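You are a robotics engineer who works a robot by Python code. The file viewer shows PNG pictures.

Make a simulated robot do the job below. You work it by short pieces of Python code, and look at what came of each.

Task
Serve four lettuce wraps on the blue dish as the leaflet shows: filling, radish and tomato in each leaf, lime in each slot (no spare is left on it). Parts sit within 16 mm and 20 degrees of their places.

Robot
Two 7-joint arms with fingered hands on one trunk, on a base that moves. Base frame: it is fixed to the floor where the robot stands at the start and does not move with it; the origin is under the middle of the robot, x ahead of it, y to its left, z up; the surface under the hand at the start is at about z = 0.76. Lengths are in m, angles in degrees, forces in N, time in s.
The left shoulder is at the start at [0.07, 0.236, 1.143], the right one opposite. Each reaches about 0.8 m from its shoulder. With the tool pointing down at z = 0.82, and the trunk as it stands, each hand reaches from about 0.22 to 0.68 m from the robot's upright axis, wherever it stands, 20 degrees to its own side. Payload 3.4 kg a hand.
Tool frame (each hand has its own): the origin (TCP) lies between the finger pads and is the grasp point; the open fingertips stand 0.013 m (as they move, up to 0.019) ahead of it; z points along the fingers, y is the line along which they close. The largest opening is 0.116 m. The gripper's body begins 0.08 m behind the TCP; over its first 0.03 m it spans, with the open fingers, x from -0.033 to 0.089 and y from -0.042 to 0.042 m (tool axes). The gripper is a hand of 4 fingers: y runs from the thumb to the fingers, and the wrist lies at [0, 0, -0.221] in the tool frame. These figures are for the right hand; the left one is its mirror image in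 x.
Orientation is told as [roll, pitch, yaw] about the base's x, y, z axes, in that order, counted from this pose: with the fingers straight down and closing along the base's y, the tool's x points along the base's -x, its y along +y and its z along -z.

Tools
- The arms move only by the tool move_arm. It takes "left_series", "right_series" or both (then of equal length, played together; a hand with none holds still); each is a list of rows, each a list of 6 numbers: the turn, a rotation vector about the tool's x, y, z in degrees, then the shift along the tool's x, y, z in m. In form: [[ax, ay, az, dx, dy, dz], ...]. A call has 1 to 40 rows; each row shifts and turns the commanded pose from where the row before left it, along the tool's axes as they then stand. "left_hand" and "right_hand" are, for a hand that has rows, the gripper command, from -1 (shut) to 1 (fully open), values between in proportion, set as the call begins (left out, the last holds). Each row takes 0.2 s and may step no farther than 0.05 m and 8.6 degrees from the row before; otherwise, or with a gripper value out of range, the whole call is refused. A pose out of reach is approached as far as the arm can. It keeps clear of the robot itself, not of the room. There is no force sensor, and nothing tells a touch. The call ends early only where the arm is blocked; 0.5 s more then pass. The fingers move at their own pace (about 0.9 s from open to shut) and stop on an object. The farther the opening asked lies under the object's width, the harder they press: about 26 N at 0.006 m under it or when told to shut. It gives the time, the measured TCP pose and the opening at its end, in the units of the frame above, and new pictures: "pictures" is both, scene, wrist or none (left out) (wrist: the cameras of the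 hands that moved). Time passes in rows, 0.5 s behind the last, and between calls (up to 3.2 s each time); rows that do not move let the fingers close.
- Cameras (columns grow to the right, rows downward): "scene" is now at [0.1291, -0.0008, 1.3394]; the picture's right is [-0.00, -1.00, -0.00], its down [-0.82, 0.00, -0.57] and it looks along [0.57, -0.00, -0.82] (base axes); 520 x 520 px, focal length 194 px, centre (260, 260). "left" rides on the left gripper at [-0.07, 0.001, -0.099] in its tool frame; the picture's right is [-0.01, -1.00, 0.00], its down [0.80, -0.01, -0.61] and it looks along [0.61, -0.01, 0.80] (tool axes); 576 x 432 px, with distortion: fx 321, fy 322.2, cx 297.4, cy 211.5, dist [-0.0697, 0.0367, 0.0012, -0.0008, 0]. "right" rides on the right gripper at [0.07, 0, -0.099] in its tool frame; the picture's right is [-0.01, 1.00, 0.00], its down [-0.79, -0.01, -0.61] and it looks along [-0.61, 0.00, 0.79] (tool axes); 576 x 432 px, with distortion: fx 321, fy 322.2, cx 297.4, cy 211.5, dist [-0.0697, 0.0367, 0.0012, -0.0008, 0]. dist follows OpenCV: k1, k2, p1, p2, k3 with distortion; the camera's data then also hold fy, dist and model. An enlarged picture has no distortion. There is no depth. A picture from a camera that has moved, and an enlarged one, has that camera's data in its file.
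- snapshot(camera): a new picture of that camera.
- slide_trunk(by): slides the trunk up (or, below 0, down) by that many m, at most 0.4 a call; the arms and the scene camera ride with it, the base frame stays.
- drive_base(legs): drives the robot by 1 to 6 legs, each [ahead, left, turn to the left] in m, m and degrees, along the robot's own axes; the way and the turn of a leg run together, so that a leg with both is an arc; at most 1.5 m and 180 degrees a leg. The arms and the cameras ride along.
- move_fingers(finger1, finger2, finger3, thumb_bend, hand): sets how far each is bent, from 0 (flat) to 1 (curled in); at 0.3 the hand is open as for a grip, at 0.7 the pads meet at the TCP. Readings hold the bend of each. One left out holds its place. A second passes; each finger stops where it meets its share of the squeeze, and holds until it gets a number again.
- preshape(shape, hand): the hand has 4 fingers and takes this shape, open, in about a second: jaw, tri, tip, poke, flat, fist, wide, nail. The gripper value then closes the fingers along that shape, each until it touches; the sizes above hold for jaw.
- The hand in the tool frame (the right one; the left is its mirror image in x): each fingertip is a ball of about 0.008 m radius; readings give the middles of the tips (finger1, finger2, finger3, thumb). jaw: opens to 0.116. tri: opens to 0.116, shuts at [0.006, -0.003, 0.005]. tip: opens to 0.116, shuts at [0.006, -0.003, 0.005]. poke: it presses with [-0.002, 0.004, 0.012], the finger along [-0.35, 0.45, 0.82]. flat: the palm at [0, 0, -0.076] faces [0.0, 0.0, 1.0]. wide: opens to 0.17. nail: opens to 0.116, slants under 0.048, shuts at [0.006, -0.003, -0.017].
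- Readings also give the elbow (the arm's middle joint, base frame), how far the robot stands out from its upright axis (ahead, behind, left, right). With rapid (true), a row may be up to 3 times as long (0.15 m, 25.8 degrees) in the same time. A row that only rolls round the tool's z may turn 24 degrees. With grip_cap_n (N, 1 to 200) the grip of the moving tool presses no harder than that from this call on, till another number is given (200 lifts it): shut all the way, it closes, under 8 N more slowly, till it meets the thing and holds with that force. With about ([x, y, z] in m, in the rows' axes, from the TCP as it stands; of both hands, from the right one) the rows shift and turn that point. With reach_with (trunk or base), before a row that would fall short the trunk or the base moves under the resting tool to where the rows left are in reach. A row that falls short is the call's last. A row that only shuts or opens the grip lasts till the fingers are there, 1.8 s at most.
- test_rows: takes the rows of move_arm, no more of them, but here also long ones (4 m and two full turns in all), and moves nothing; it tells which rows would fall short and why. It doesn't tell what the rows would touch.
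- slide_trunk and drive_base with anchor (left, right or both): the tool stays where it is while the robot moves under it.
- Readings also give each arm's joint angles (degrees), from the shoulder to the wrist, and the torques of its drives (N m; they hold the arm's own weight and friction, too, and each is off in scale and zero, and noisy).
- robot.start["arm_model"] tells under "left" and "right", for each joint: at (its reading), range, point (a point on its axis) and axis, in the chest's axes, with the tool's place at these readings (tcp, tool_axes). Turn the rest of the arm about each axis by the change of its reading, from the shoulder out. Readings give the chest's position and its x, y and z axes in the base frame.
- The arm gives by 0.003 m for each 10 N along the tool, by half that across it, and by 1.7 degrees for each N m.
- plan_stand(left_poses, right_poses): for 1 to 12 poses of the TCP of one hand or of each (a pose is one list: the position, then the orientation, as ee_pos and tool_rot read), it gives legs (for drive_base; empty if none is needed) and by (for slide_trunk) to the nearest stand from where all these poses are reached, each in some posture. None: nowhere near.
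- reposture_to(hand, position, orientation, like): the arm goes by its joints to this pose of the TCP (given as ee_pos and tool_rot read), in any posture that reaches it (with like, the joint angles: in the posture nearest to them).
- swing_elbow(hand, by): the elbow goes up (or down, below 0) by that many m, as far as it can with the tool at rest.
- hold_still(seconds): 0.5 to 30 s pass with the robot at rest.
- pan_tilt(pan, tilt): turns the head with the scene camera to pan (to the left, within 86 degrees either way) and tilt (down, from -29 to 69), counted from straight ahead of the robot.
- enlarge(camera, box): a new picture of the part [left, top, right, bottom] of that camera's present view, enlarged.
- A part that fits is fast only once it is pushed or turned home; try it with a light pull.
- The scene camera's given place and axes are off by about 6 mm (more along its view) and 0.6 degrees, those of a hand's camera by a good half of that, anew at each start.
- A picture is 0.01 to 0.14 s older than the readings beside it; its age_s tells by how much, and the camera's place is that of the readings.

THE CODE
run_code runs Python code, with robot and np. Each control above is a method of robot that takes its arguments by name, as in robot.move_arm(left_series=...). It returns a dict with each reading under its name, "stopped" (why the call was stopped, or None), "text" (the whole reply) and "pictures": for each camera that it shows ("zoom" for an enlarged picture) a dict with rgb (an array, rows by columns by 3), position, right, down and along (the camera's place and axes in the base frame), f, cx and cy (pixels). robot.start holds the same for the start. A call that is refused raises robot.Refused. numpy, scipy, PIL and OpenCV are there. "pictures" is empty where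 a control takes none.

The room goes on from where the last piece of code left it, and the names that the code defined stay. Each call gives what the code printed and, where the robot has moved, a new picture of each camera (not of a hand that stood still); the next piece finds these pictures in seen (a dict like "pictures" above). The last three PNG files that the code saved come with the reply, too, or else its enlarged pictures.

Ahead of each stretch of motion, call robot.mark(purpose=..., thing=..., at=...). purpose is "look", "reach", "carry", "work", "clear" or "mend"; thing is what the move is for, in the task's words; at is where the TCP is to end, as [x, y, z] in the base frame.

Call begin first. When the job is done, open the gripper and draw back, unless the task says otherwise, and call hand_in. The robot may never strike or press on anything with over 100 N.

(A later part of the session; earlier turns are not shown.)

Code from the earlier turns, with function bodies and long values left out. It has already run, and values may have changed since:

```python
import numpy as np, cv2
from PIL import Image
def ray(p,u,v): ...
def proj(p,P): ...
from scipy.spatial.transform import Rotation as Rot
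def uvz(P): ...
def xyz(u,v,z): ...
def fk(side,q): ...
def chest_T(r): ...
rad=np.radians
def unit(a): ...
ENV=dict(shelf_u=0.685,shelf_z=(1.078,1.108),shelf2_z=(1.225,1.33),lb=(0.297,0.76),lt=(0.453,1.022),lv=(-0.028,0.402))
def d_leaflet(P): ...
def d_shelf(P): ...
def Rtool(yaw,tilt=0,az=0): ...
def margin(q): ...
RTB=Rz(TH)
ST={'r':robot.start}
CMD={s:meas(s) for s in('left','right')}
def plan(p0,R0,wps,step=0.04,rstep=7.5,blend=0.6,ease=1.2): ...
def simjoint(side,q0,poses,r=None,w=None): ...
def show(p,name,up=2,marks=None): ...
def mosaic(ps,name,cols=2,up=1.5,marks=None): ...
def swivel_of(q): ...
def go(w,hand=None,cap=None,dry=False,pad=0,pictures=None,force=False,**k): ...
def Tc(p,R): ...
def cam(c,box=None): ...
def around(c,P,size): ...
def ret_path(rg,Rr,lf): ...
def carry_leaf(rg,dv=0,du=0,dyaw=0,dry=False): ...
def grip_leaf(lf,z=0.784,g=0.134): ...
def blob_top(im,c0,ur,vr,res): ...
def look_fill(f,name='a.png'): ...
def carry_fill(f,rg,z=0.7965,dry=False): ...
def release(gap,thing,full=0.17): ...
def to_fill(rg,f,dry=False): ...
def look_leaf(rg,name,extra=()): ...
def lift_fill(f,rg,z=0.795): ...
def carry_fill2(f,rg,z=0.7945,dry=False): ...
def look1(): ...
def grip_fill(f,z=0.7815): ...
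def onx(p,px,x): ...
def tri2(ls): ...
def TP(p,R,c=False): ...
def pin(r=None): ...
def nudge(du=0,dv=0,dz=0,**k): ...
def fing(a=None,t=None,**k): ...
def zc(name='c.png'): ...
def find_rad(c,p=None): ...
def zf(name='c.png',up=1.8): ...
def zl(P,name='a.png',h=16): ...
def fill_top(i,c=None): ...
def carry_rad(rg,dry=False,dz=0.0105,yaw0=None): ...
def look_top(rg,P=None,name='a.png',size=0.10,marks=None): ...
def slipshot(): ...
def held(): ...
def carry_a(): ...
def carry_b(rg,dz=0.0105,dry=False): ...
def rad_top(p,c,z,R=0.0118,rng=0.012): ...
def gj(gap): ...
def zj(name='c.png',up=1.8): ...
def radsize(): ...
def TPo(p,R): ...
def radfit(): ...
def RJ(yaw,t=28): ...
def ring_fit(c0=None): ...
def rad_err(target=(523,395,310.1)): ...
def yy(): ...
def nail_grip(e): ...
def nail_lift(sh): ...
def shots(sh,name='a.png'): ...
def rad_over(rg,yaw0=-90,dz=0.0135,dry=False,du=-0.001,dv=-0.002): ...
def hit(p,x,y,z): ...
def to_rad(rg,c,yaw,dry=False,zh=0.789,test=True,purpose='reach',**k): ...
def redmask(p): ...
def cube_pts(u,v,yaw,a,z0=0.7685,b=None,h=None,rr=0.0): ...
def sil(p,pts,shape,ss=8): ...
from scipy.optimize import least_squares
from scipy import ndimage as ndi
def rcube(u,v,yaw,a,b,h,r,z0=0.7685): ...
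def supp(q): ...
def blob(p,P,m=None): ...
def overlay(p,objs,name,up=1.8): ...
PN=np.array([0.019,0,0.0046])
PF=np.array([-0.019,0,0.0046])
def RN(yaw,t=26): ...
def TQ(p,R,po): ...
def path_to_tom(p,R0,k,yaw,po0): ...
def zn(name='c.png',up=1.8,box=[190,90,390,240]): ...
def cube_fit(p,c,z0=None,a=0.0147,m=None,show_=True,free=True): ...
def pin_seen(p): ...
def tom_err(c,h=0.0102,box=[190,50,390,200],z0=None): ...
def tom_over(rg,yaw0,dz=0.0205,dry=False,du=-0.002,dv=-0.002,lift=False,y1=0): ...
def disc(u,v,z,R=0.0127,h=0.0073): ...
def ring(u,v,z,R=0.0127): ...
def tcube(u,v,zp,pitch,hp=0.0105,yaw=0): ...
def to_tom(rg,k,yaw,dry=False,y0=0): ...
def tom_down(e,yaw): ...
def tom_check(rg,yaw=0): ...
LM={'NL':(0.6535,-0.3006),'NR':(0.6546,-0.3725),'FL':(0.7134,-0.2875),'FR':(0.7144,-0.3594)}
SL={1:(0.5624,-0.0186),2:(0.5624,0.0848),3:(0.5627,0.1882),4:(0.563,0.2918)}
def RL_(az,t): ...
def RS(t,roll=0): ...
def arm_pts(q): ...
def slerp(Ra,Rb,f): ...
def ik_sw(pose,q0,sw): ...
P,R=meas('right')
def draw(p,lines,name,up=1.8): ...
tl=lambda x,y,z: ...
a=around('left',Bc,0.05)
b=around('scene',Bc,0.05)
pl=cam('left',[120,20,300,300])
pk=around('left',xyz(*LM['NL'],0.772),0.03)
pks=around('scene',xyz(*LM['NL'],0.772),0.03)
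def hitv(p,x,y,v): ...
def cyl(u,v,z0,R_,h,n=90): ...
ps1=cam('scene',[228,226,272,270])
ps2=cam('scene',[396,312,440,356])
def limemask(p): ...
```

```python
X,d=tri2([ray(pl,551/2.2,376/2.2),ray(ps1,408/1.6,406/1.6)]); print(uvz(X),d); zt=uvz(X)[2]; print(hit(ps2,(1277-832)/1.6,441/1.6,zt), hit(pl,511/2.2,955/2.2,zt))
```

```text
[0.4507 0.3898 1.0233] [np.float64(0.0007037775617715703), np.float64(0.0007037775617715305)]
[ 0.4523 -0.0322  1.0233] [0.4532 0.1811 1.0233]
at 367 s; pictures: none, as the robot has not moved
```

```python
ENV['lt']=(0.454,1.022)
def RY(yaw,tau): return Rtool(yaw,tau,yaw-180)
def RP(tau=-6,phi=0): return Rot.from_rotvec([rad(phi),0,0]).as_matrix()@RY(0,tau)   # phi>0: wrist leans to the right (-v)
def d_tri(Pq,v0):
    A=np.array([0.4825,0.764]);B=np.array([0.425,0.965]); e=B-A; L=np.linalg.norm(e); e/=L; w=Pq[:,[0,2]]-A; s=np.clip(w@e,0,L); d2=np.linalg.norm(w-s[:,None]*e,axis=1)
    ins=(w@np.array([e[1],-e[0]])<0)&(Pq[:,2]<0.965); d2=np.where(ins,0,d2)
    return np.hypot(d2,np.maximum(np.abs(Pq[:,1]-v0)-0.002,0))
def fine(q,p,R):
    c,Rc=chest_T(ST['r']); _,_,pts,axs=fk('right',q); pts=(pts@Rc.T+c)@RTB; ax=(axs[5]@Rc.T)@RTB; p=uvz(p); R=RTB.T@R
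    W=p+R@np.array([0,0,-0.221]); E=pts[3]; e1=unit(np.cross(ax,R[:,2])); e2=np.cross(ax,e1); Pq=[];r=[]
    for a_ in np.linspace(0,2*np.pi,24,endpoint=False):
        for h in (-0.038,0,0.038): Pq.append(W+ax*h+0.038*(e1*np.cos(a_)+e2*np.sin(a_))); r.append(0.005)
    for t_ in np.linspace(0.15,1,12): Pq.append(W+(E-W)*t_); r.append(0.044 if t_<0.75 else 0.055)
    for t_ in np.linspace(0,1,6): Pq.append(E+(pts[1]-E)*t_); r.append(0.058)
    nA=len(Pq)
    for x_,y_,z_,rr in [(0.078,0,-0.108,0.02),(0.07,0,-0.135,0.006),(0,0,-0.16,0.036),(0,0,-0.13,0.036),(-0.055,0,-0.091,0.001),(-0.055,0,-0.12,0.001)]+[(sx*0.021,sy*0.03,zz,0.012) for sx in (-1,1) for sy in (-1,1) for zz in (-0.088,-0.11)]:
        Pq.append(p+R@np.array([x_,y_,z_])); r.append(rr)
    Pq=np.array(Pq); r=np.array(r)
    return (d_leaflet(Pq)-r).min(),(np.minimum(d_tri(Pq,0.306),d_tri(Pq,0.0525))-r).min(),(Pq[:,2]-r).min()-0.7685,(d_shelf(Pq)-r).min()
def check2(poses,q0=None,verbose=False):
    q0=ST['r']['right_joint angles'] if q0 is None else q0
    Q=simjoint('right',q0,poses); o=np.array([[*fine(q,*ps_),margin(q)] for q,ps_ in zip(Q,poses)])
    if verbose:
        for q,ps_,oo in zip(Q,poses,o): print(np.round(uvz(ps_[0]+ps_[1]@PF),3),np.round(q),np.round(oo[:4]*1e3),'sw %.0f'%swivel_of(q))
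    print('rows %d leaflet %.0f(r%d) brace %.0f(r%d) floor %.0f(r%d) shelf %.0f margin %.0f maxdq %.0f'%(len(poses),o[:,0].min()*1e3,o[:,0].argmin(),o[:,1].min()*1e3,o[:,1].argmin(),o[:,2].min()*1e3,o[:,2].argmin(),o[:,3].min()*1e3,o[:,4].min(),np.abs(np.diff(Q,axis=0)).max() if len(Q)>1 else 0),np.round(Q[-1]),'sw %.0f'%swivel_of(Q[-1]))
    return Q[-1]
TL=71
def w_first(az,c,zh=0.797):
    p=pin(); R0=RN(0); R1=RY(az+180,TL); f=lambda s: slerp(R0,R1,s); p0=p+R0@(PF-PN)
    return [(*TQ(p0+[-0.001,-0.001,0.024],R0,PF),0.014),TQ((0.655,-0.10,0.875),f(0.2),PF),TQ((0.64,-0.22,0.875),f(0.65),PF),TQ((c[0]-0.006,c[1]+0.005,0.825),f(0.97),PF),(*TQ((*c,zh),R1,PF),0.02)]
def w_carry(az,c,s,tau=-6,phi=0,zh=0.8135,z0=0.777):
    R0=RY(az+180,TL); R1=RY(0,0); f=lambda x: slerp(R0,R1,x); u,v=SL[s]; up=u+0.003
    w=[(*TQ((*c,z0+0.02),R0,PF),0.012),TQ((c[0]-0.01,c[1]+0.02,0.83),f(0.15),PF),TQ((0.605,-0.17,0.84),f(0.75),PF)]
    if s>1: w+=[TQ((0.585,-0.07,0.836),f(1),PF),TQ((0.575,v-0.05,0.83),RP(0,phi*0.8),PF)]
    w+=[(*TQ((up+0.002,v-0.006,zh+0.012),RP(tau,phi),PF),0.03),(*TQ((up,v,zh),RP(tau,phi),PF),0.012)]
    return w
for az in (-55,-45,-35):
    c=LM['NL']; w=w_first(az,c,0.775); ps_=plan(*CMD['right'],w,rstep=8.2); print('az',az,end=' '); q=check2(ps_)
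    for s,phi in ((4,12),(4,0),(3,0),(2,0),(1,0)):
        print('    slot',s,phi,end=' '); q2=check2(plan(*ps_[-1],w_carry(az,c,s,phi=phi,zh=0.80),rstep=8.2,blend=0.45),q)
```

```text
az -55 rows 23 leaflet 57(r0) brace 97(r0) floor 3(r22) shelf 60 margin 26 maxdq 11 [  45.   71. -114.   83.   12.  -82. -111.] sw 143
    slot 4 12 rows 31 leaflet 23(r30) brace 16(r30) floor 7(r0) shelf 32 margin 26 maxdq 8 [ 62.  36. -93.  91.  58. -60.   6.] sw 85
    slot 4 0 rows 31 leaflet 24(r30) brace -1(r30) floor 7(r0) shelf 32 margin 26 maxdq 8 [ 64.  26. -94.  81.  62. -73.   4.] sw 85
    slot 3 0 rows 28 leaflet 23(r27) brace 32(r21) floor 8(r0) shelf 32 margin 26 maxdq 9 [ 62.  47. -95. 102.  58. -70.   5.] sw 89
    slot 2 0 rows 25 leaflet 23(r24) brace 8(r22) floor 8(r0) shelf 32 margin 26 maxdq 9 [ 59.  67. -96. 114.  55. -64.   0.] sw 97
    slot 1 0 rows 22 leaflet 24(r21) brace 50(r21) floor 8(r0) shelf 32 margin 24 maxdq 11 [ 55.  86. -99. 120.  55. -54. -10.] sw 109
az -45 rows 24 leaflet 49(r14) brace 97(r0) floor 3(r23) shelf 73 margin 25 maxdq 10 [  42.   74. -115.   86.    1.  -79. -108.] sw 149
    slot 4 12 rows 32 leaflet 23(r31) brace 16(r31) floor 7(r0) shelf 42 margin 27 maxdq 8 [ 62.  36. -93.  91.  58. -60.   6.] sw 85
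    slot 4 0 rows 32 leaflet 24(r31) brace -1(r31) floor 7(r0) shelf 42 margin 27 maxdq 8 [ 64.  26. -94.  81.  62. -73.   4.] sw 85
    slot 3 0 rows 29 leaflet 23(r28) brace 32(r22) floor 8(r0) shelf 42 margin 27 maxdq 8 [ 62.  47. -95. 102.  58. -70.   5.] sw 89
    slot 2 0 rows 26 leaflet 23(r25) brace 8(r23) floor 8(r0) shelf 42 margin 27 maxdq 8 [ 59.  67. -96. 114.  55. -64.   0.] sw 97
    slot 1 0 rows 23 leaflet 24(r22) brace 50(r22) floor 8(r0) shelf 43 margin 24 maxdq 11 [ 55.  86. -99. 120.  55. -54. -10.] sw 109
az -35 rows 25 leaflet 40(r13) brace 97(r0) floor 3(r24) shelf 83 margin 24 maxdq 9 [  38.   77. -116.   88.  -11.  -76. -105.] sw 157
    slot 4 12 rows 33 leaflet 23(r32) brace 16(r32) floor 7(r0) shelf 51 margin 27 maxdq 7 [ 62.  36. -93.  91.  58. -60.   7.] sw 85
    slot 4 0 rows 33 leaflet 24(r32) brace -1(r32) floor 7(r0) shelf 51 margin 27 maxdq 8 [ 64.  26. -94.  81.  62. -72.   4.] sw 85
    slot 3 0 rows 30 leaflet 23(r29) brace 32(r23) floor 7(r0) shelf 51 margin 27 maxdq 7 [ 62.  47. -95. 102.  58. -70.   5.] sw 89
    slot 2 0 rows 27 leaflet 23(r26) brace 8(r24) floor 8(r0) shelf 51 margin 27 maxdq 8 [ 59.  67. -96. 114.  55. -64.   0.] sw 97
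    slot 1 0 rows 24 leaflet 24(r23) brace 50(r23) floor 7(r0) shelf 53 margin 23 maxdq 10 [ 56.  86. -99. 120.  55. -54. -10.] sw 109
at 367 s; pictures: none, as the robot has not moved
```

```python
AZ=-45; c=LM['NL']
w=w_first(AZ,c,0.795); PO=PF.copy()
check2(plan(*CMD['right'],w,rstep=8.2,blend=0.45))
robot.mark(purpose='reach',thing='lime slice',at=list(TP((*c,0.776),RY(AZ+180,TL))[0]))
r=go(w,rstep=8.2,blend=0.45,hand=gj(0.053),cap=200); print(pin(), r['right_fingertips'])
BL=[170,130,410,310]; pz=zn(box=BL); a=around('scene',xyz(*c,0.78),0.16); b=around('left',xyz(*c,0.78),0.16); mosaic([a,b],'a.png',2,1.6)
```

```text
rows 23 leaflet 49(r14) brace 97(r0) floor 23(r22) shelf 73 margin 25 maxdq 10 [  43.   79. -114.   92.   -0.  -80. -111.] sw 147
rows 23 min leaflet 62 mm (row 0), shelf 88 mm (row 7), joint margin 25; end swivel 147 [  43.   79. -114.   92.   -0.  -80. -111.]
t 372.2 stopped None | tcp uvz [ 0.6518 -0.3005  0.8145] rpy [-0.2, 71.1, 141.5] gap 0.0522 q [46.2, 78.2, -118.1, 92.0, 0.5, -81.0, -109.3] elbow [ 0.4425 -0.2348  1.1764] chest [0.0611, 0.1272, 1.2404]
   cmd-meas mm [ 3.  -1.4 -0. ] deg [0.01 0.12 0.31]
   swivel 148
[ 0.6506 -0.2992  0.795 ] [[0.0192, 0.0342, 0.0047], [-0.0197, 0.0336, 0.0058], [-0.019, -0.0343, 0.0053], [0.0181, -0.0341, 0.0049]]
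at 372 s; pictures: scene, right, c.png, a.png
```

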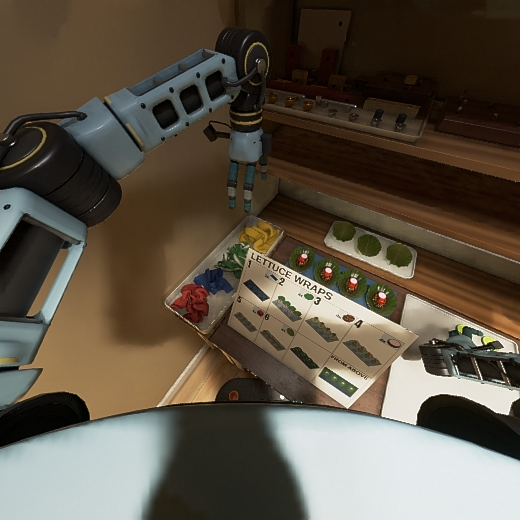

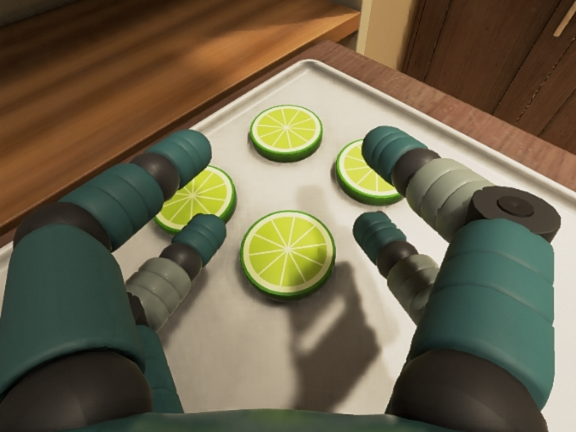

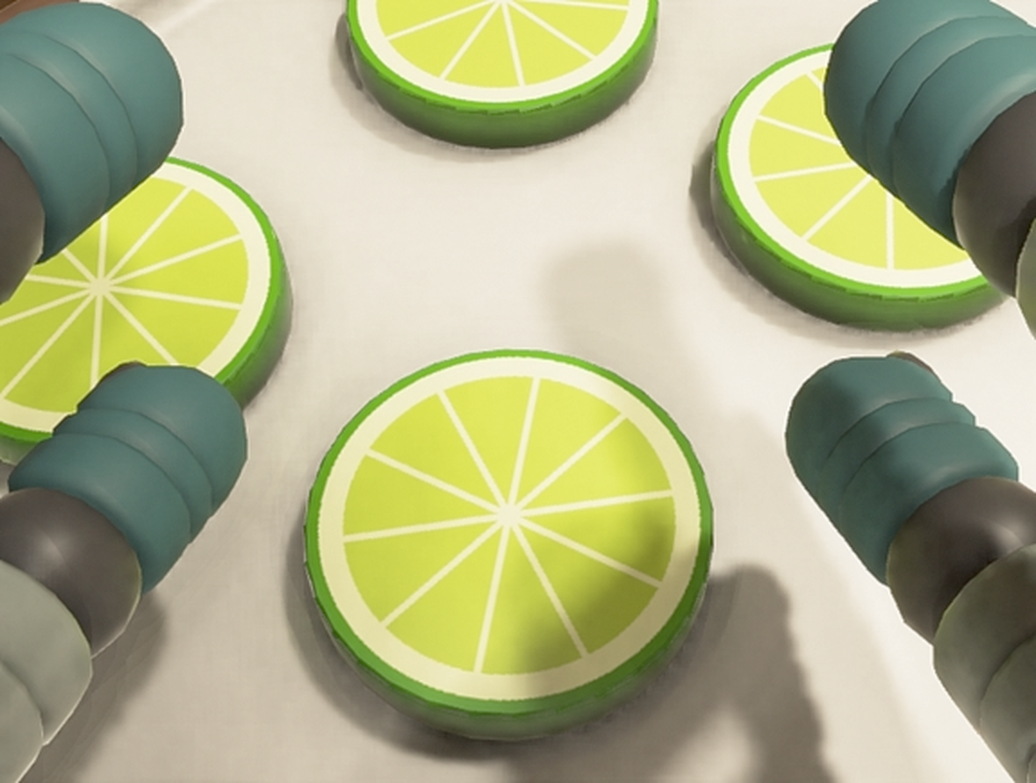

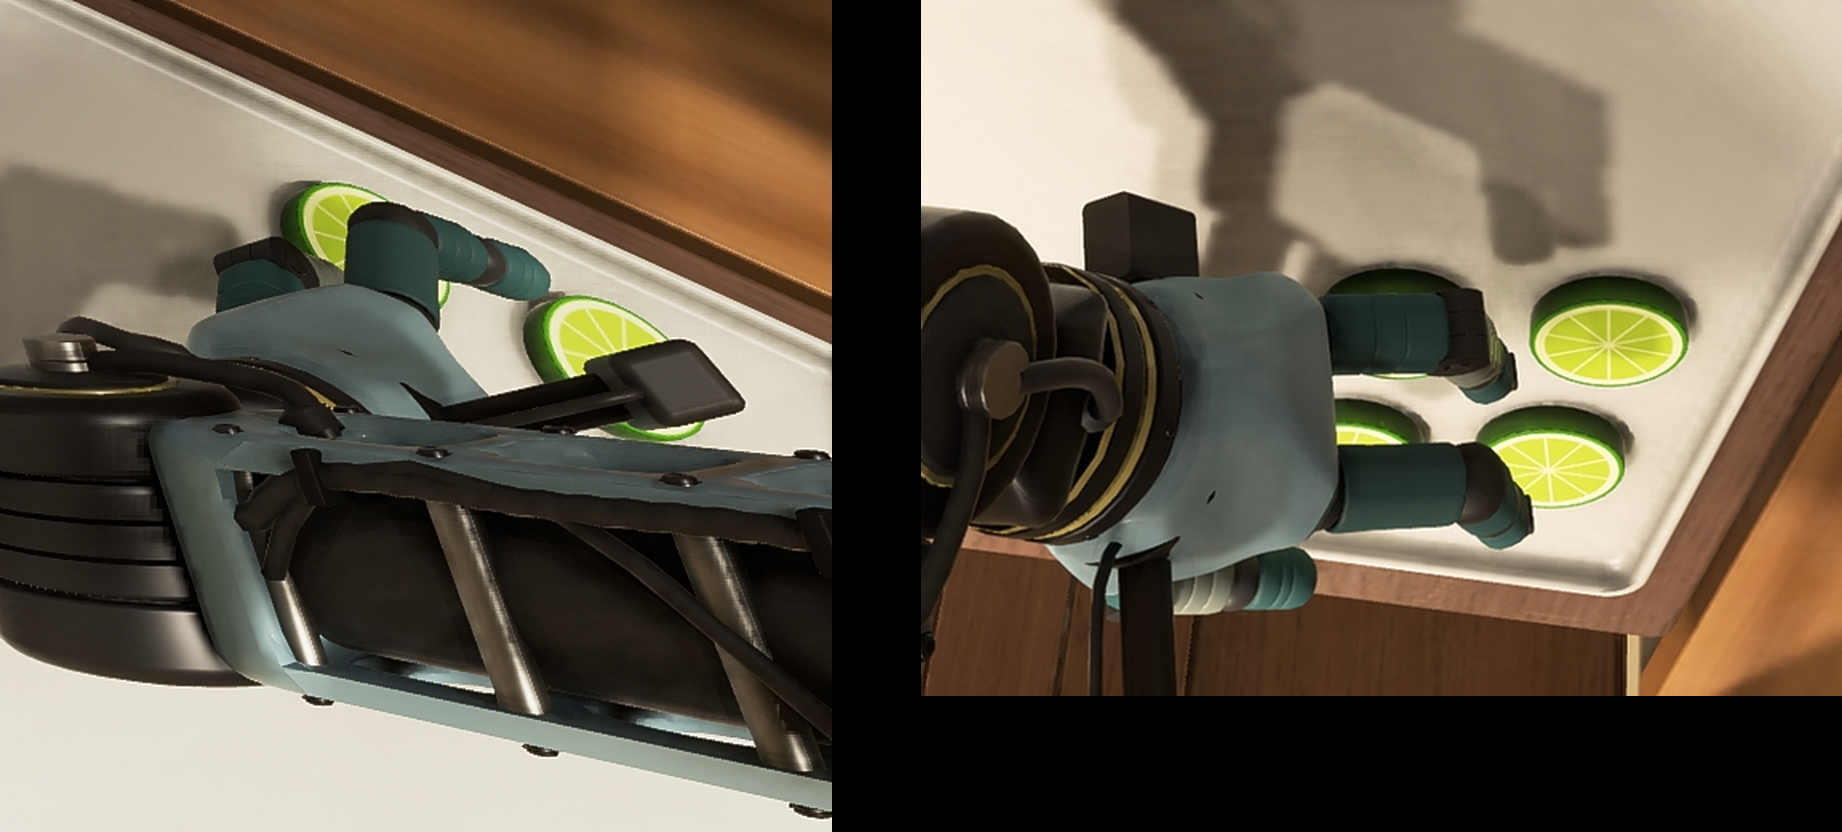

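```python
from scipy.ndimage import map_coordinates, gaussian_filter
def lime_edges(p,c0,r0,n=120):
    """outer edge of the pale ring, searched radially from pixel c0"""
    im=gaussian_filter(p['rgb'].astype(np.float32),(0.8,0.8,0)); f=im[...,0]/(im[...,1]+6)      # red/green: ~1 on pale, low on rind
    out=[]
    for a_ in np.linspace(0,2*np.pi,n,endpoint=False):
        rr=np.arange(0.55*r0,1.3*r0,0.25); xs=c0[0]+rr*np.cos(a_); ys=c0[1]+rr*np.sin(a_)
        v=map_coordinates(f,[ys,xs],order=1,mode='nearest'); b_=map_coordinates(im[...,2]/(im[...,1]+6),[ys,xs],order=1,mode='nearest')
        k=np.nonzero((v[1:]<0.74)&(v[:-1]>=0.74))[0]
        if len(k)==0: continue
        k=k[0]
        if k<24 or b_[max(k-20,0):k-6].max()<0.55 or b_[k+6:k+14].min()>0.55: continue
        out.append((xs[k],ys[k]))
    return np.array(out)
RPALE=0.0207
def lime_pose(p,C0,n0,Rp=None,fixn=False,draw_=None):
    """C0,n0 in base frame: centre of the seen face and its normal"""
    Rp=RPALE if Rp is None else Rp
    o=np.array(p['position']); C=np.array(C0,float); n=np.array(n0,float)
    for it in range(2):
        q=proj(p,C)[0]; r0=Rp*p['f']/((C-o)@p['along']); E=lime_edges(p,q,r0); D=np.array([ray(p,*e_)[1] for e_ in E])
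        a1=unit(np.cross(n0,p['right'])); a2=np.cross(n0,a1)
        def f(x):
            nn=unit(n0+a1*x[3]+a2*x[4]); Cc=C0+x[:3]/1e3; X=o+D*(((Cc-o)@nn)/(D@nn))[:,None]
            return np.r_[(np.linalg.norm(X-Cc,axis=1)-Rp)*1e3,x[3:]*(1e3 if fixn else 0.3)]
        s=least_squares(f,np.zeros(5),loss='cauchy',f_scale=0.1); C=C0+s.x[:3]/1e3; n=unit(n0+a1*s.x[3]+a2*s.x[4])
    res=np.abs(s.fun[:-2])
    if draw_:
        im=cv2.resize(p['rgb'],None,fx=1.8,fy=1.8,interpolation=cv2.INTER_CUBIC)
        for e_ in E: cv2.circle(im,tuple(((e_+0.5)*1.8).round().astype(int)),1,(255,0,255),-1)
        cv2.drawMarker(im,tuple(((proj(p,C)[0]+0.5)*1.8).round().astype(int)),(255,0,0),cv2.MARKER_CROSS,14); cv2.drawMarker(im,tuple(((proj(p,pinf(p))[0]+0.5)*1.8).round().astype(int)),(0,0,255),cv2.MARKER_CROSS,14)
        Image.fromarray(im).save(draw_)
    return C,n,(len(E),round(float(np.median(res)),3))
PINF=np.array([(517/1.8-pz['cx'])/pz['f'],(435/1.8-pz['cy'])/pz['f'],1])*0.1361
def pinf(p): return np.array(p['position'])+PINF[0]*p['right']+PINF[1]*p['down']+PINF[2]*p['along']
pz=cam('right',BL); Z=np.array([0,0,1.])
for fx in (False,True):
    C,n,info=lime_pose(pz,xyz(*c,0.7765),Z,fixn=fx,draw_='c.png'); print(uvz(C),uvz(n),info,'pin seen',uvz(pinf(pz)))
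hov=(pz,C,pinf(pz))
```

```text
[ 0.6485 -0.2981  0.7791] [-0.001  0.001  1.   ] (120, 0.019) pin seen [ 0.6483 -0.3     0.7939]
[ 0.6485 -0.2981  0.7791] [-0.  0.  1.] (120, 0.019) pin seen [ 0.6483 -0.3     0.7939]
at 372 s; pictures: c.png
```

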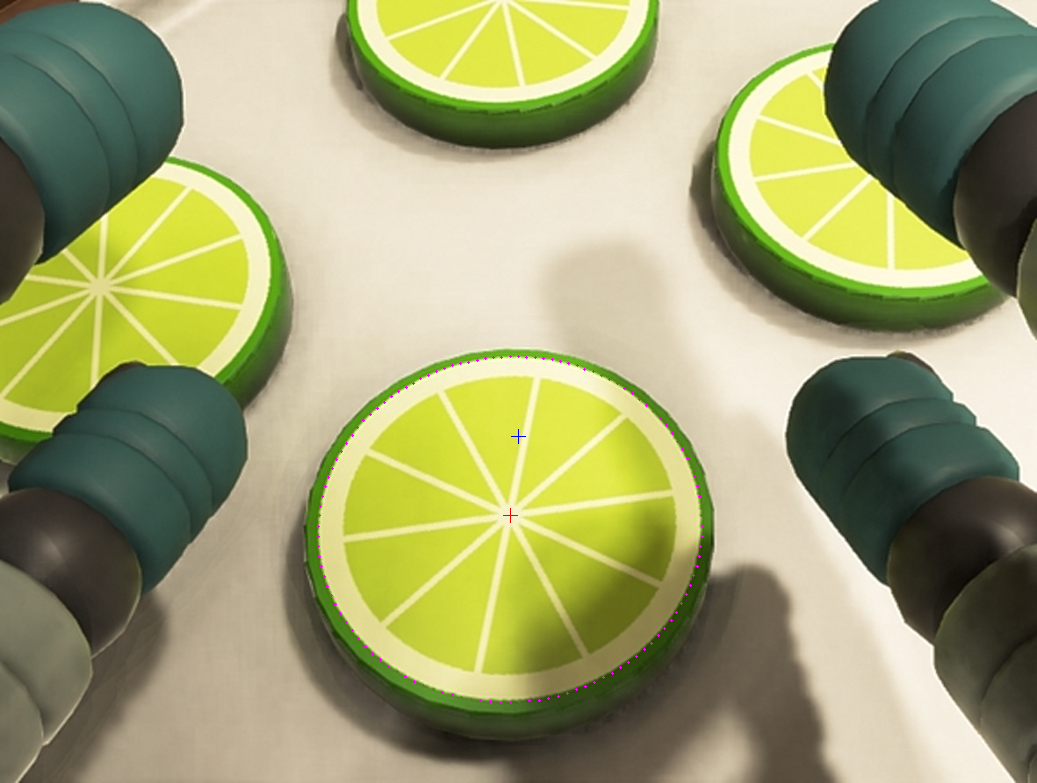

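```python
pf=around('right',xyz(*LM['FR'],0.7765),0.08)
C2,n2,info=lime_pose(pf,xyz(LM['FR'][0]-0.004,LM['FR'][1]+0.003,0.778),Z,fixn=True); print(uvz(C2),info,np.linalg.norm(C2-C), np.hypot(715.31-654.16,360.41-301.29),np.hypot(*(np.array(LM['FR'])-LM['NL'])))
for Rp in (0.0207,0.021,0.0212):
    C,n,info=lime_pose(pz,xyz(0.649,-0.299,0.778),Z,Rp=Rp,fixn=True); cu=uvz(C)
    S_=supp(blob(pz,C,limemask(pz)))+0.5
    def rcyl(R_,h,r_=0.001):
        return np.vstack([cyl(cu[0],cu[1],cu[2]-h+r_-r_*np.sin(a_),R_-r_+r_*np.cos(a_),h-2*r_+2*r_*np.sin(a_)) for a_ in np.linspace(0,np.pi/2,5)])
    s=least_squares(lambda x: supp(proj(pz,rcyl(x[0]/1e3,x[1]/1e3)))-S_,[22.3,8],diff_step=1e-5,loss='soft_l1'); print(Rp,cu,np.round(s.x,2),round(s.cost,1))
```

```text
[ 0.7079 -0.3554  0.7786] (120, 0.021) 0.08258455221012348 85.0558457720573 0.08465370635713483
0.0207 [ 0.6485 -0.2981  0.7791] [22.31  5.58] 11.3
0.021 [ 0.6493 -0.2987  0.7772] [22.63  5.66] 11.1
0.0212 [ 0.6498 -0.2992  0.7759] [22.85  5.72] 11.0
at 372 s; pictures: 1184_zoom.png
```

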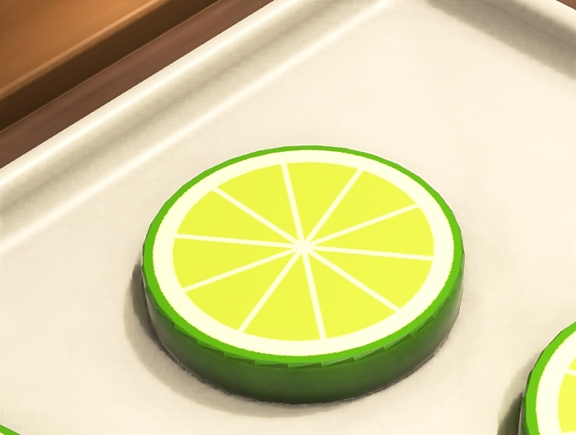

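```python
RPALE=0.0212
def wall(p,C,px,R_=0.0228):
    o,d=ray(p,*px); w=(o-C)[:2]; dd=d[:2]; a_=dd@dd; b_=2*w@dd; c_=w@w-R_**2; t_=(-b_-np.sqrt(b_*b_-4*a_*c_))/(2*a_); return (C[2]-(o+d*t_)[2])*1e3
C,n,info=lime_pose(pz,xyz(0.65,-0.299,0.776),Z); C2,n2,info=lime_pose(pf,xyz(0.7108,-0.3575,0.7755),Z); print(uvz(C),uvz(C2),uvz(n2),info)
print(wall(pz,C,(510/1.8,739/1.8)),wall(pf,C2,(305,404)))
pq=cam('right',[255,140,325,175]); pq['rgb']=(255*(pq['rgb']/255.)**0.6).astype(np.uint8); 
draw(pq,[ring(*uvz(C2)[:2],uvz(C2)[2]-h,0.0228) for h in (0.007,0.008,0.009)],'a.png')
```

```text
[ 0.6498 -0.2992  0.7759] [ 0.7105 -0.3578  0.7755] [ 0.0016 -0.0002  1.    ] (120, 0.018)
7.21367469619949 7.602710629438736
at 372 s; pictures: a.png
```

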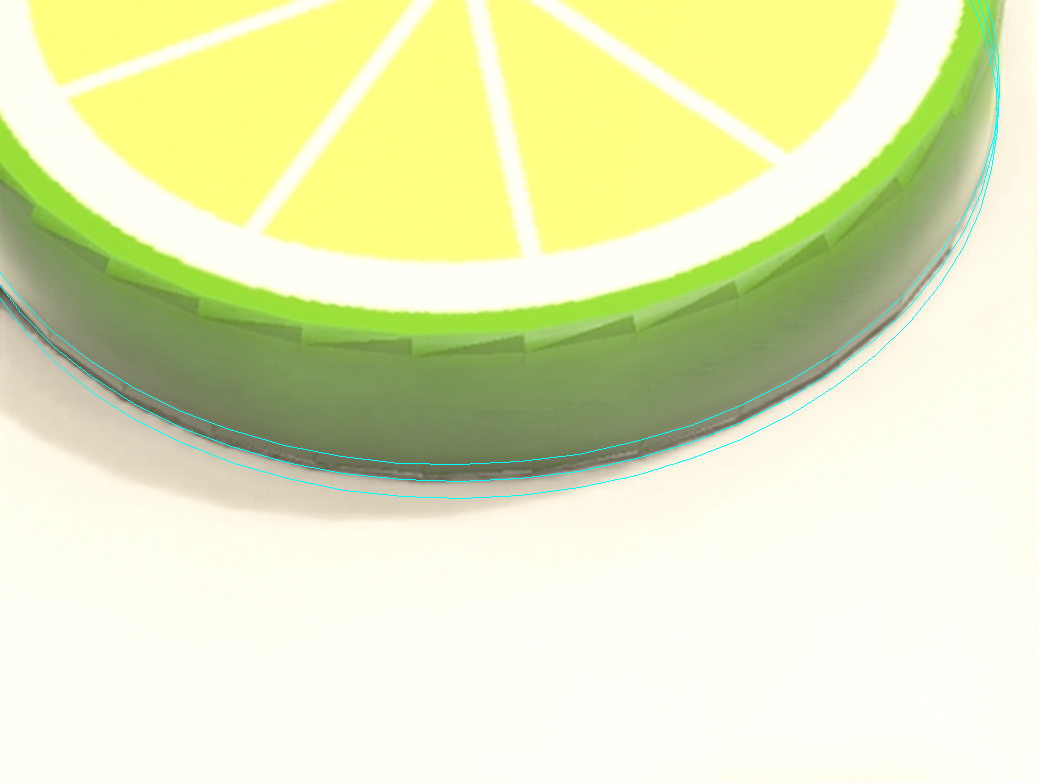

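```python
def lime_err(C0=None,draw_='c.png'):
    p=cam('right',BL); C0=pinf(p) if C0 is None else C0
    C,n,info=lime_pose(p,C0,Z,draw_=draw_); e=C-pinf(p); print('lime top',uvz(C),'n',uvz(n),info,'top - pin mm',np.round(uvz(e)*1e3,1)); return e,C
e,C=lime_err(C); P,R=CMD['right']
r=go([(P+e+xyz(0,0,0.001),R,0.006)],ease=0.7); print(pin(),r['right_fingertips'],r['right_joint torques']); e,C=lime_err(C)
```

```text
lime top [ 0.6498 -0.2992  0.7759] n [-0.0009  0.0013  1.    ] (120, 0.021) top - pin mm [  1.5   0.8 -18.1]
rows 4 min leaflet 120 mm (row 0), shelf 162 mm (row 0), joint margin 29; end swivel 150 [  45.   74. -118.   87.    2.  -79. -108.]
t 373.6 stopped None | tcp uvz [ 0.6552 -0.2999  0.7968] rpy [-0.4, 71.1, 141.3] gap 0.0522 q [44.5, 74.3, -118.0, 87.2, 1.8, -79.7, -107.7] elbow [ 0.451  -0.221   1.1621] chest [0.0611, 0.1272, 1.2404]
   cmd-meas mm [ 1.  -1.2  0.6] deg [-0.04  0.16  0.32]
   swivel 150
[ 0.654  -0.2986  0.7773] [[0.0192, 0.0342, 0.0047], [-0.0197, 0.0336, 0.0058], [-0.019, -0.0343, 0.0053], [0.0181, -0.0341, 0.0049]] [2.44, 7.08, 1.6, -0.88, -0.24, -0.62, -0.02]
lime top [ 0.6509 -0.2995  0.7744] n [-0.0018  0.0028  1.    ] (112, 0.017) top - pin mm [-2.1 -0.2 -1.5]
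at 374 s; pictures: scene, right, c.png
```

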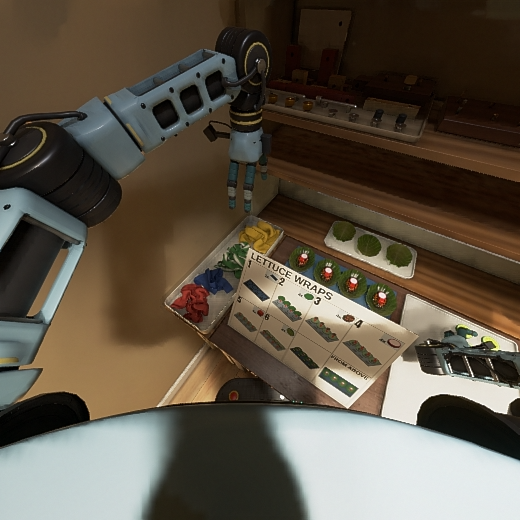

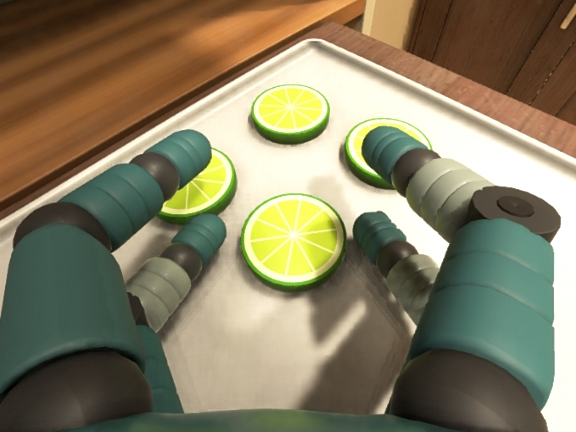

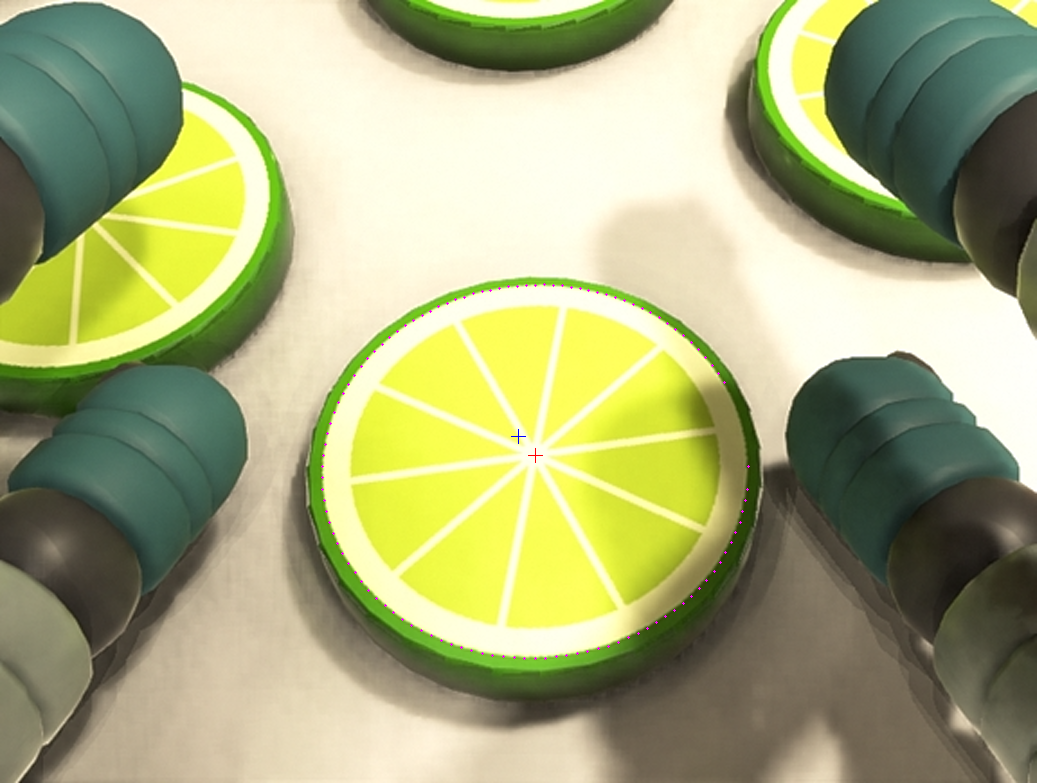

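```python
P,R=CMD['right']
r=go([(P+xyz(-0.0017,-0.0002,-0.0006),R,0.002),(P+xyz(-0.0017,-0.0002,-0.0038),R,0.002)],ease=0.2,blend=0); print(pin(),r['right_fingertips'],r['right_joint torques']); e,C=lime_err(C)
zl(xyz(0.665,-0.285,0.777),'a.png',24)
```

```text
rows 3 min leaflet 120 mm (row 2), shelf 175 mm (row 0), joint margin 29; end swivel 150 [  44.   73. -118.   86.    2.  -79. -107.]
t 374.6 stopped None | tcp uvz [ 0.6526 -0.2994  0.7927] rpy [-0.4, 71.1, 141.3] gap 0.0522 q [43.9, 73.6, -118.1, 86.5, 1.9, -79.7, -107.0] elbow [ 0.4469 -0.2209  1.1564] chest [0.0612, 0.1272, 1.2404]
   cmd-meas mm [ 2.  -1.9  0.9] deg [-0.04  0.16  0.32]
   swivel 150
[ 0.6513 -0.298   0.7732] [[0.0192, 0.0342, 0.0047], [-0.0197, 0.0336, 0.0058], [-0.019, -0.0343, 0.0053], [0.0181, -0.0341, 0.0049]] [2.63, 7.09, 1.7, -0.78, -0.16, -0.57, -0.05]
lime top [ 0.6517 -0.2982  0.7753] n [0.0006 0.0025 1.    ] (120, 0.019) top - pin mm [-0.  -0.3  2.5]
at 375 s; pictures: scene, right, c.png, a.png
```

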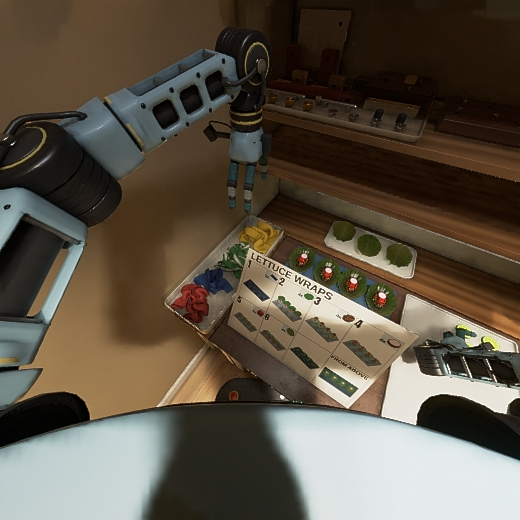

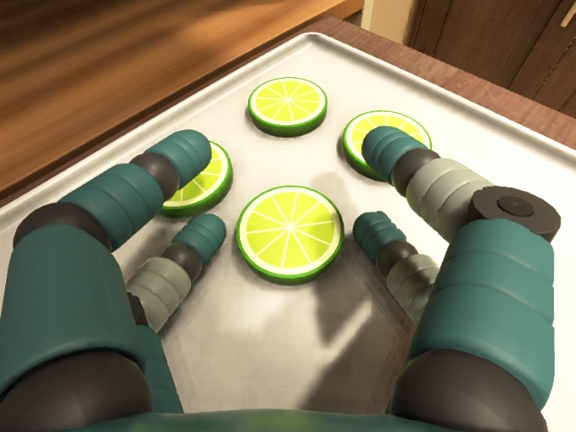

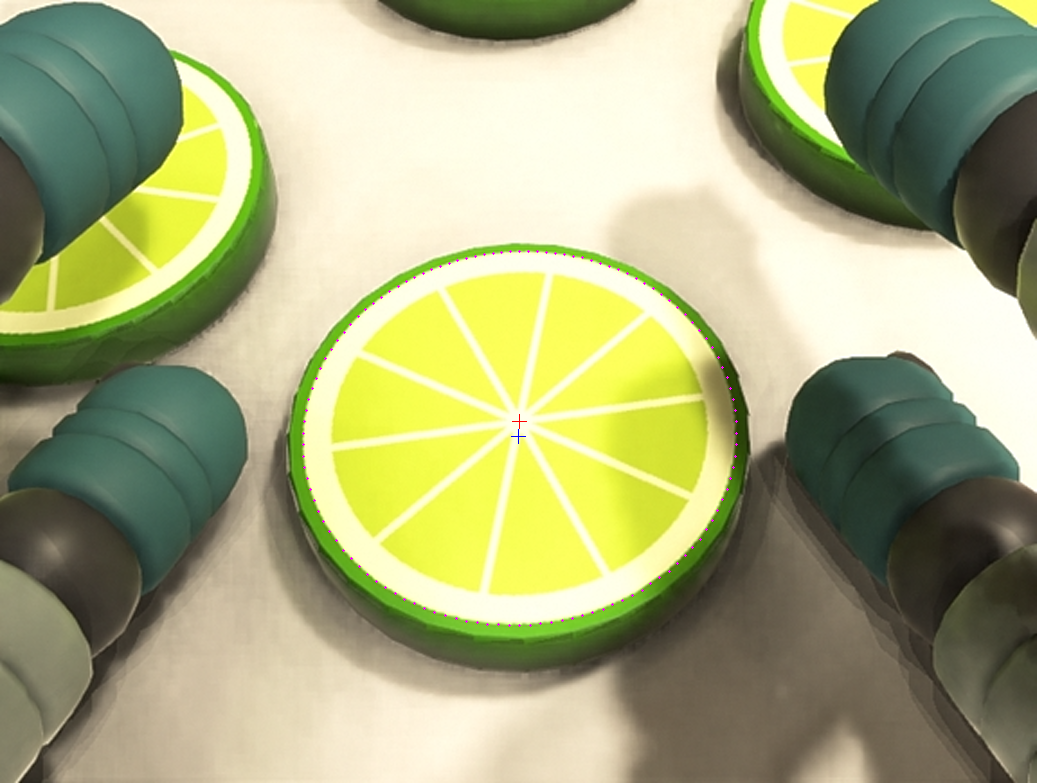

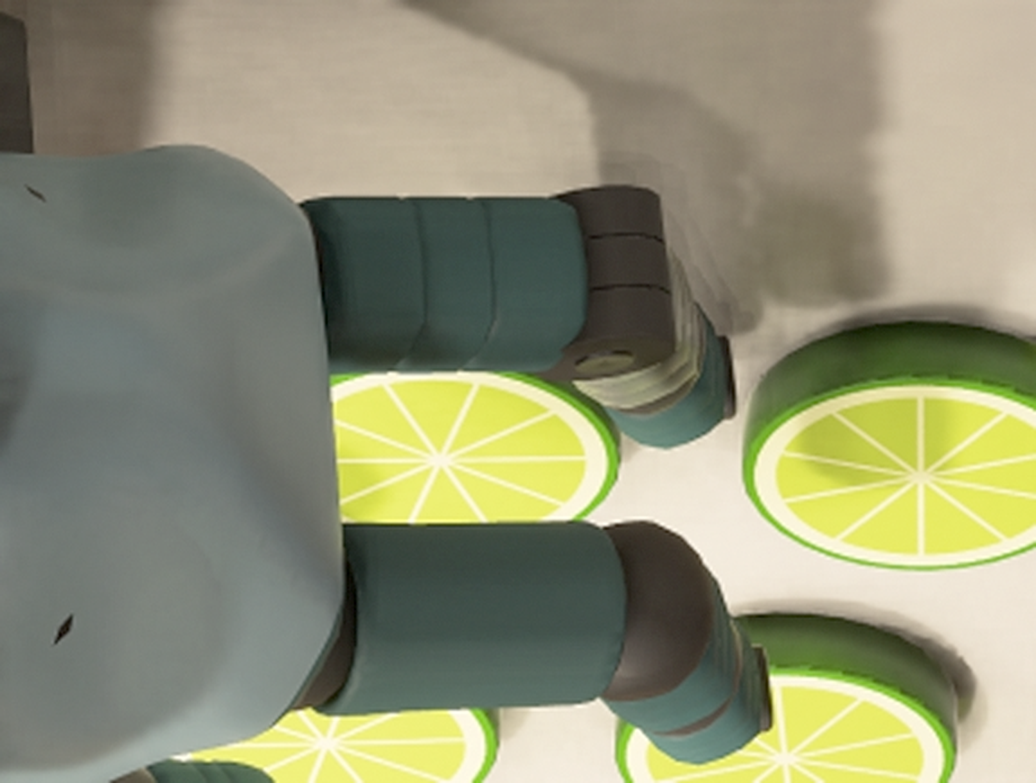

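```python
pL=zl(xyz(0.665,-0.285,0.777),'a.png',24); pz=cam('right',BL)
A,dA=tri2([ray(pL,440/1.8,460/1.8),ray(pz,519/1.8,421/1.8)]); B,dB=tri2([ray(pL,668/1.8,391/1.8),ray(pz,172/1.8,440/1.8)])
print(uvz(A),dA,uvz(B),dB,uvz(B-A)*1e3)
print(np.linalg.norm(A-pz['position']),np.linalg.norm(C-pz['position']),(B-pz['position'])@pz['along'])
```

```text
[ 0.6531 -0.2979  0.7775] [np.float64(0.0022753002272181714), np.float64(0.002275300227218144)] [ 0.6765 -0.2736  0.7774] [np.float64(0.0028280428598246752), np.float64(0.00282804285982463)] [23.4648 24.3407 -0.1773]
0.13286814319162257 0.13428970182063152 0.13275424326559074
at 375 s; pictures: a.png
```

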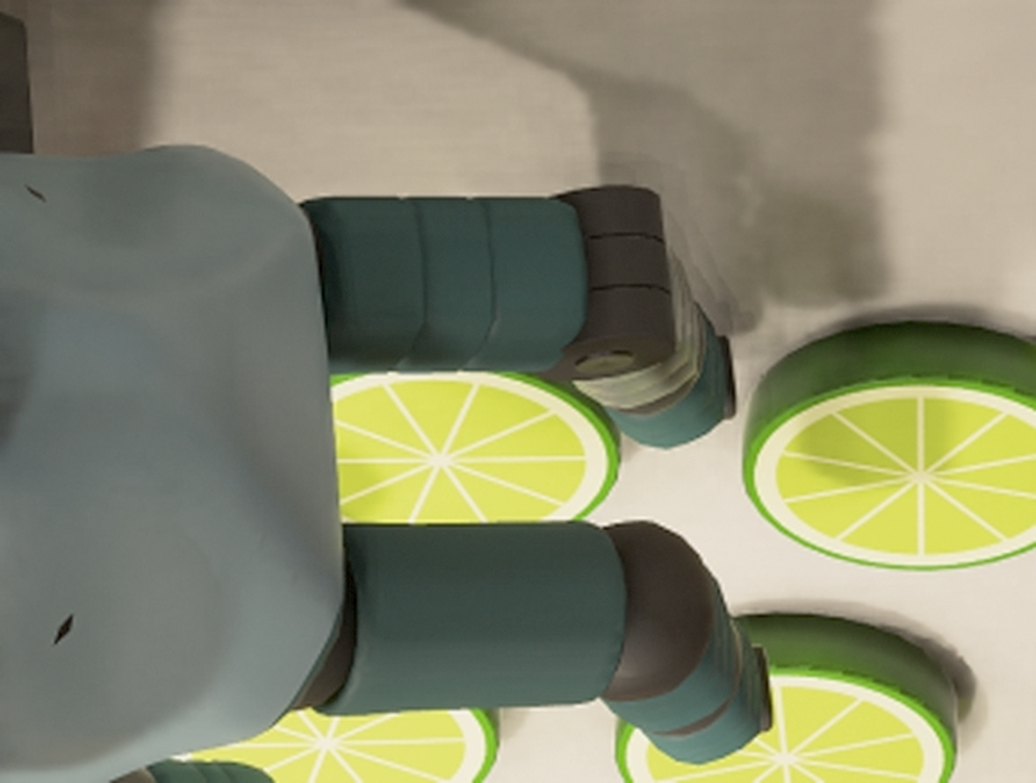

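```python
PINF=PINF/0.1361*0.1337
r=nudge(0.0005,-0.0006,-0.0022); print(pin(),r['right_fingertips'],r['right_joint torques']); e,C=lime_err(C)
```

```text
rows 1 min leaflet 120 mm (row 0), shelf 177 mm (row 0), joint margin 29; end swivel 151 [  44.   73. -118.   85.    2.  -79. -107.]
t 375.2 stopped None | tcp uvz [ 0.6533 -0.2987  0.7921] rpy [-0.3, 71.1, 141.3] gap 0.0522 q [43.7, 73.2, -118.1, 86.0, 2.0, -79.5, -106.9] elbow [ 0.449  -0.2189  1.1568] chest [0.0609, 0.1282, 1.2409]
   cmd-meas mm [ 1.8 -3.2 -0.7] deg [-0.01  0.14  0.42]
   swivel 151
[ 0.652  -0.2974  0.7726] [[0.0192, 0.0342, 0.0047], [-0.0197, 0.0336, 0.0058], [-0.019, -0.0343, 0.0053], [0.0181, -0.0341, 0.0049]] [2.28, 6.19, 1.18, -0.57, 0.1, 0.01, -0.02]
lime top [ 0.6506 -0.2994  0.7737] n [ 0.0011 -0.0001  1.    ] (120, 0.021) top - pin mm [ 0.9 -1.1  1.4]
at 375 s; pictures: scene, c.png
```

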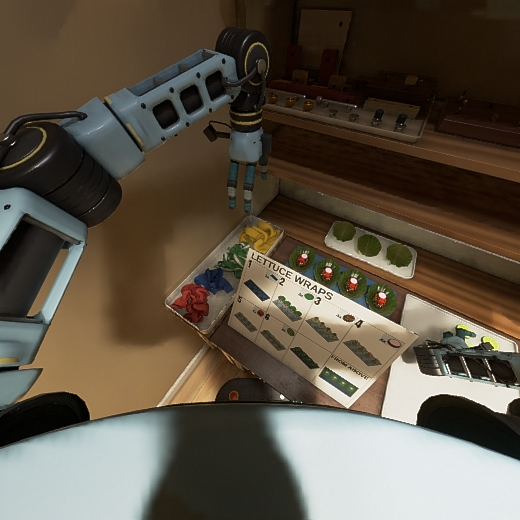

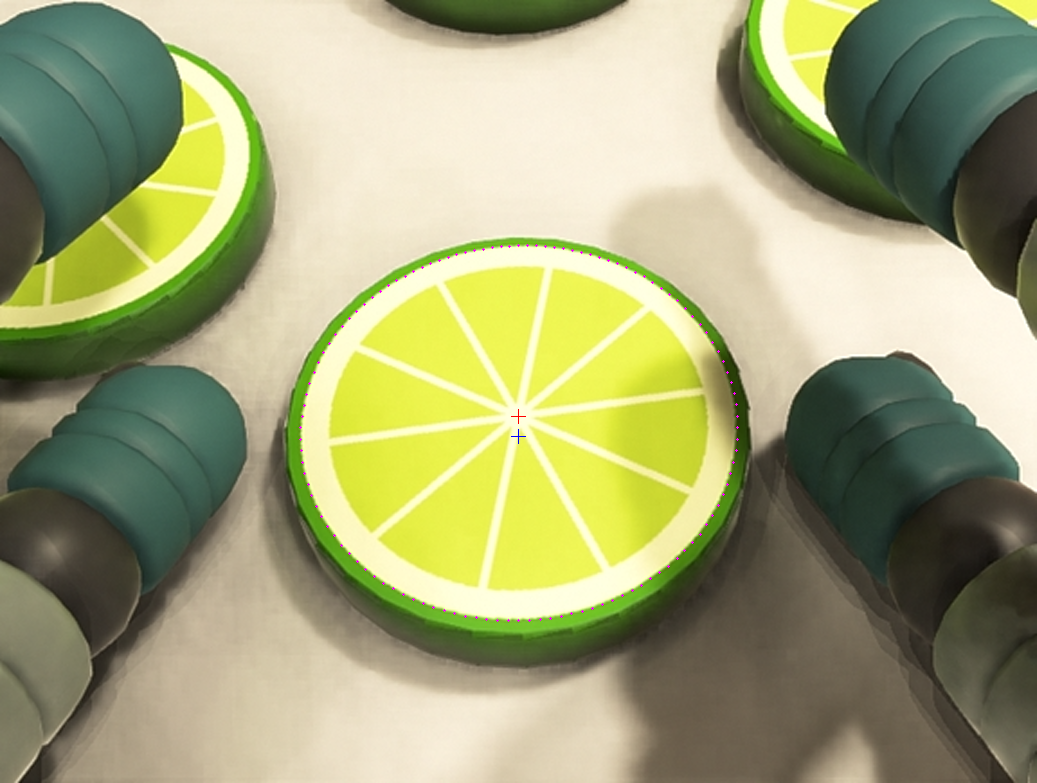

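```python
P,R=CMD['right']
r=go([(P+xyz(0.0011,-0.0011,-0.0005),R)],hand=gj(0.0485),ease=0.01); print(pin(),r['right_fingertips'],r['right_joint torques']); e,C=lime_err(C)
```

```text
rows 1 min leaflet 120 mm (row 0), shelf 177 mm (row 0), joint margin 29; end swivel 151 [  44.   73. -118.   85.    2.  -78. -107.]
t 376.0 stopped None | tcp uvz [ 0.6544 -0.3004  0.7924] rpy [-0.2, 71.1, 141.3] gap 0.046 q [43.8, 73.2, -118.0, 85.7, 2.1, -79.2, -107.0] elbow [ 0.4509 -0.219   1.156 ] chest [0.061, 0.1283, 1.2408]
   cmd-meas mm [ 1.8 -2.6 -1.5] deg [0.01 0.12 0.51]
   swivel 150
[ 0.6531 -0.2991  0.7729] [[0.0189, 0.0293, 0.0047], [-0.0196, 0.0302, 0.0036], [-0.0192, -0.0319, 0.0048], [0.0179, -0.0302, 0.005]] [2.45, 6.52, 1.14, -0.4, 0.14, 0.02, -0.03]
lime top [ 0.6535 -0.2984  0.7739] n [-0.0148  0.0199  0.9997] (120, 0.018) top - pin mm [ 1.7 -0.8 -0.2]
at 376 s; pictures: scene, right, c.png
```

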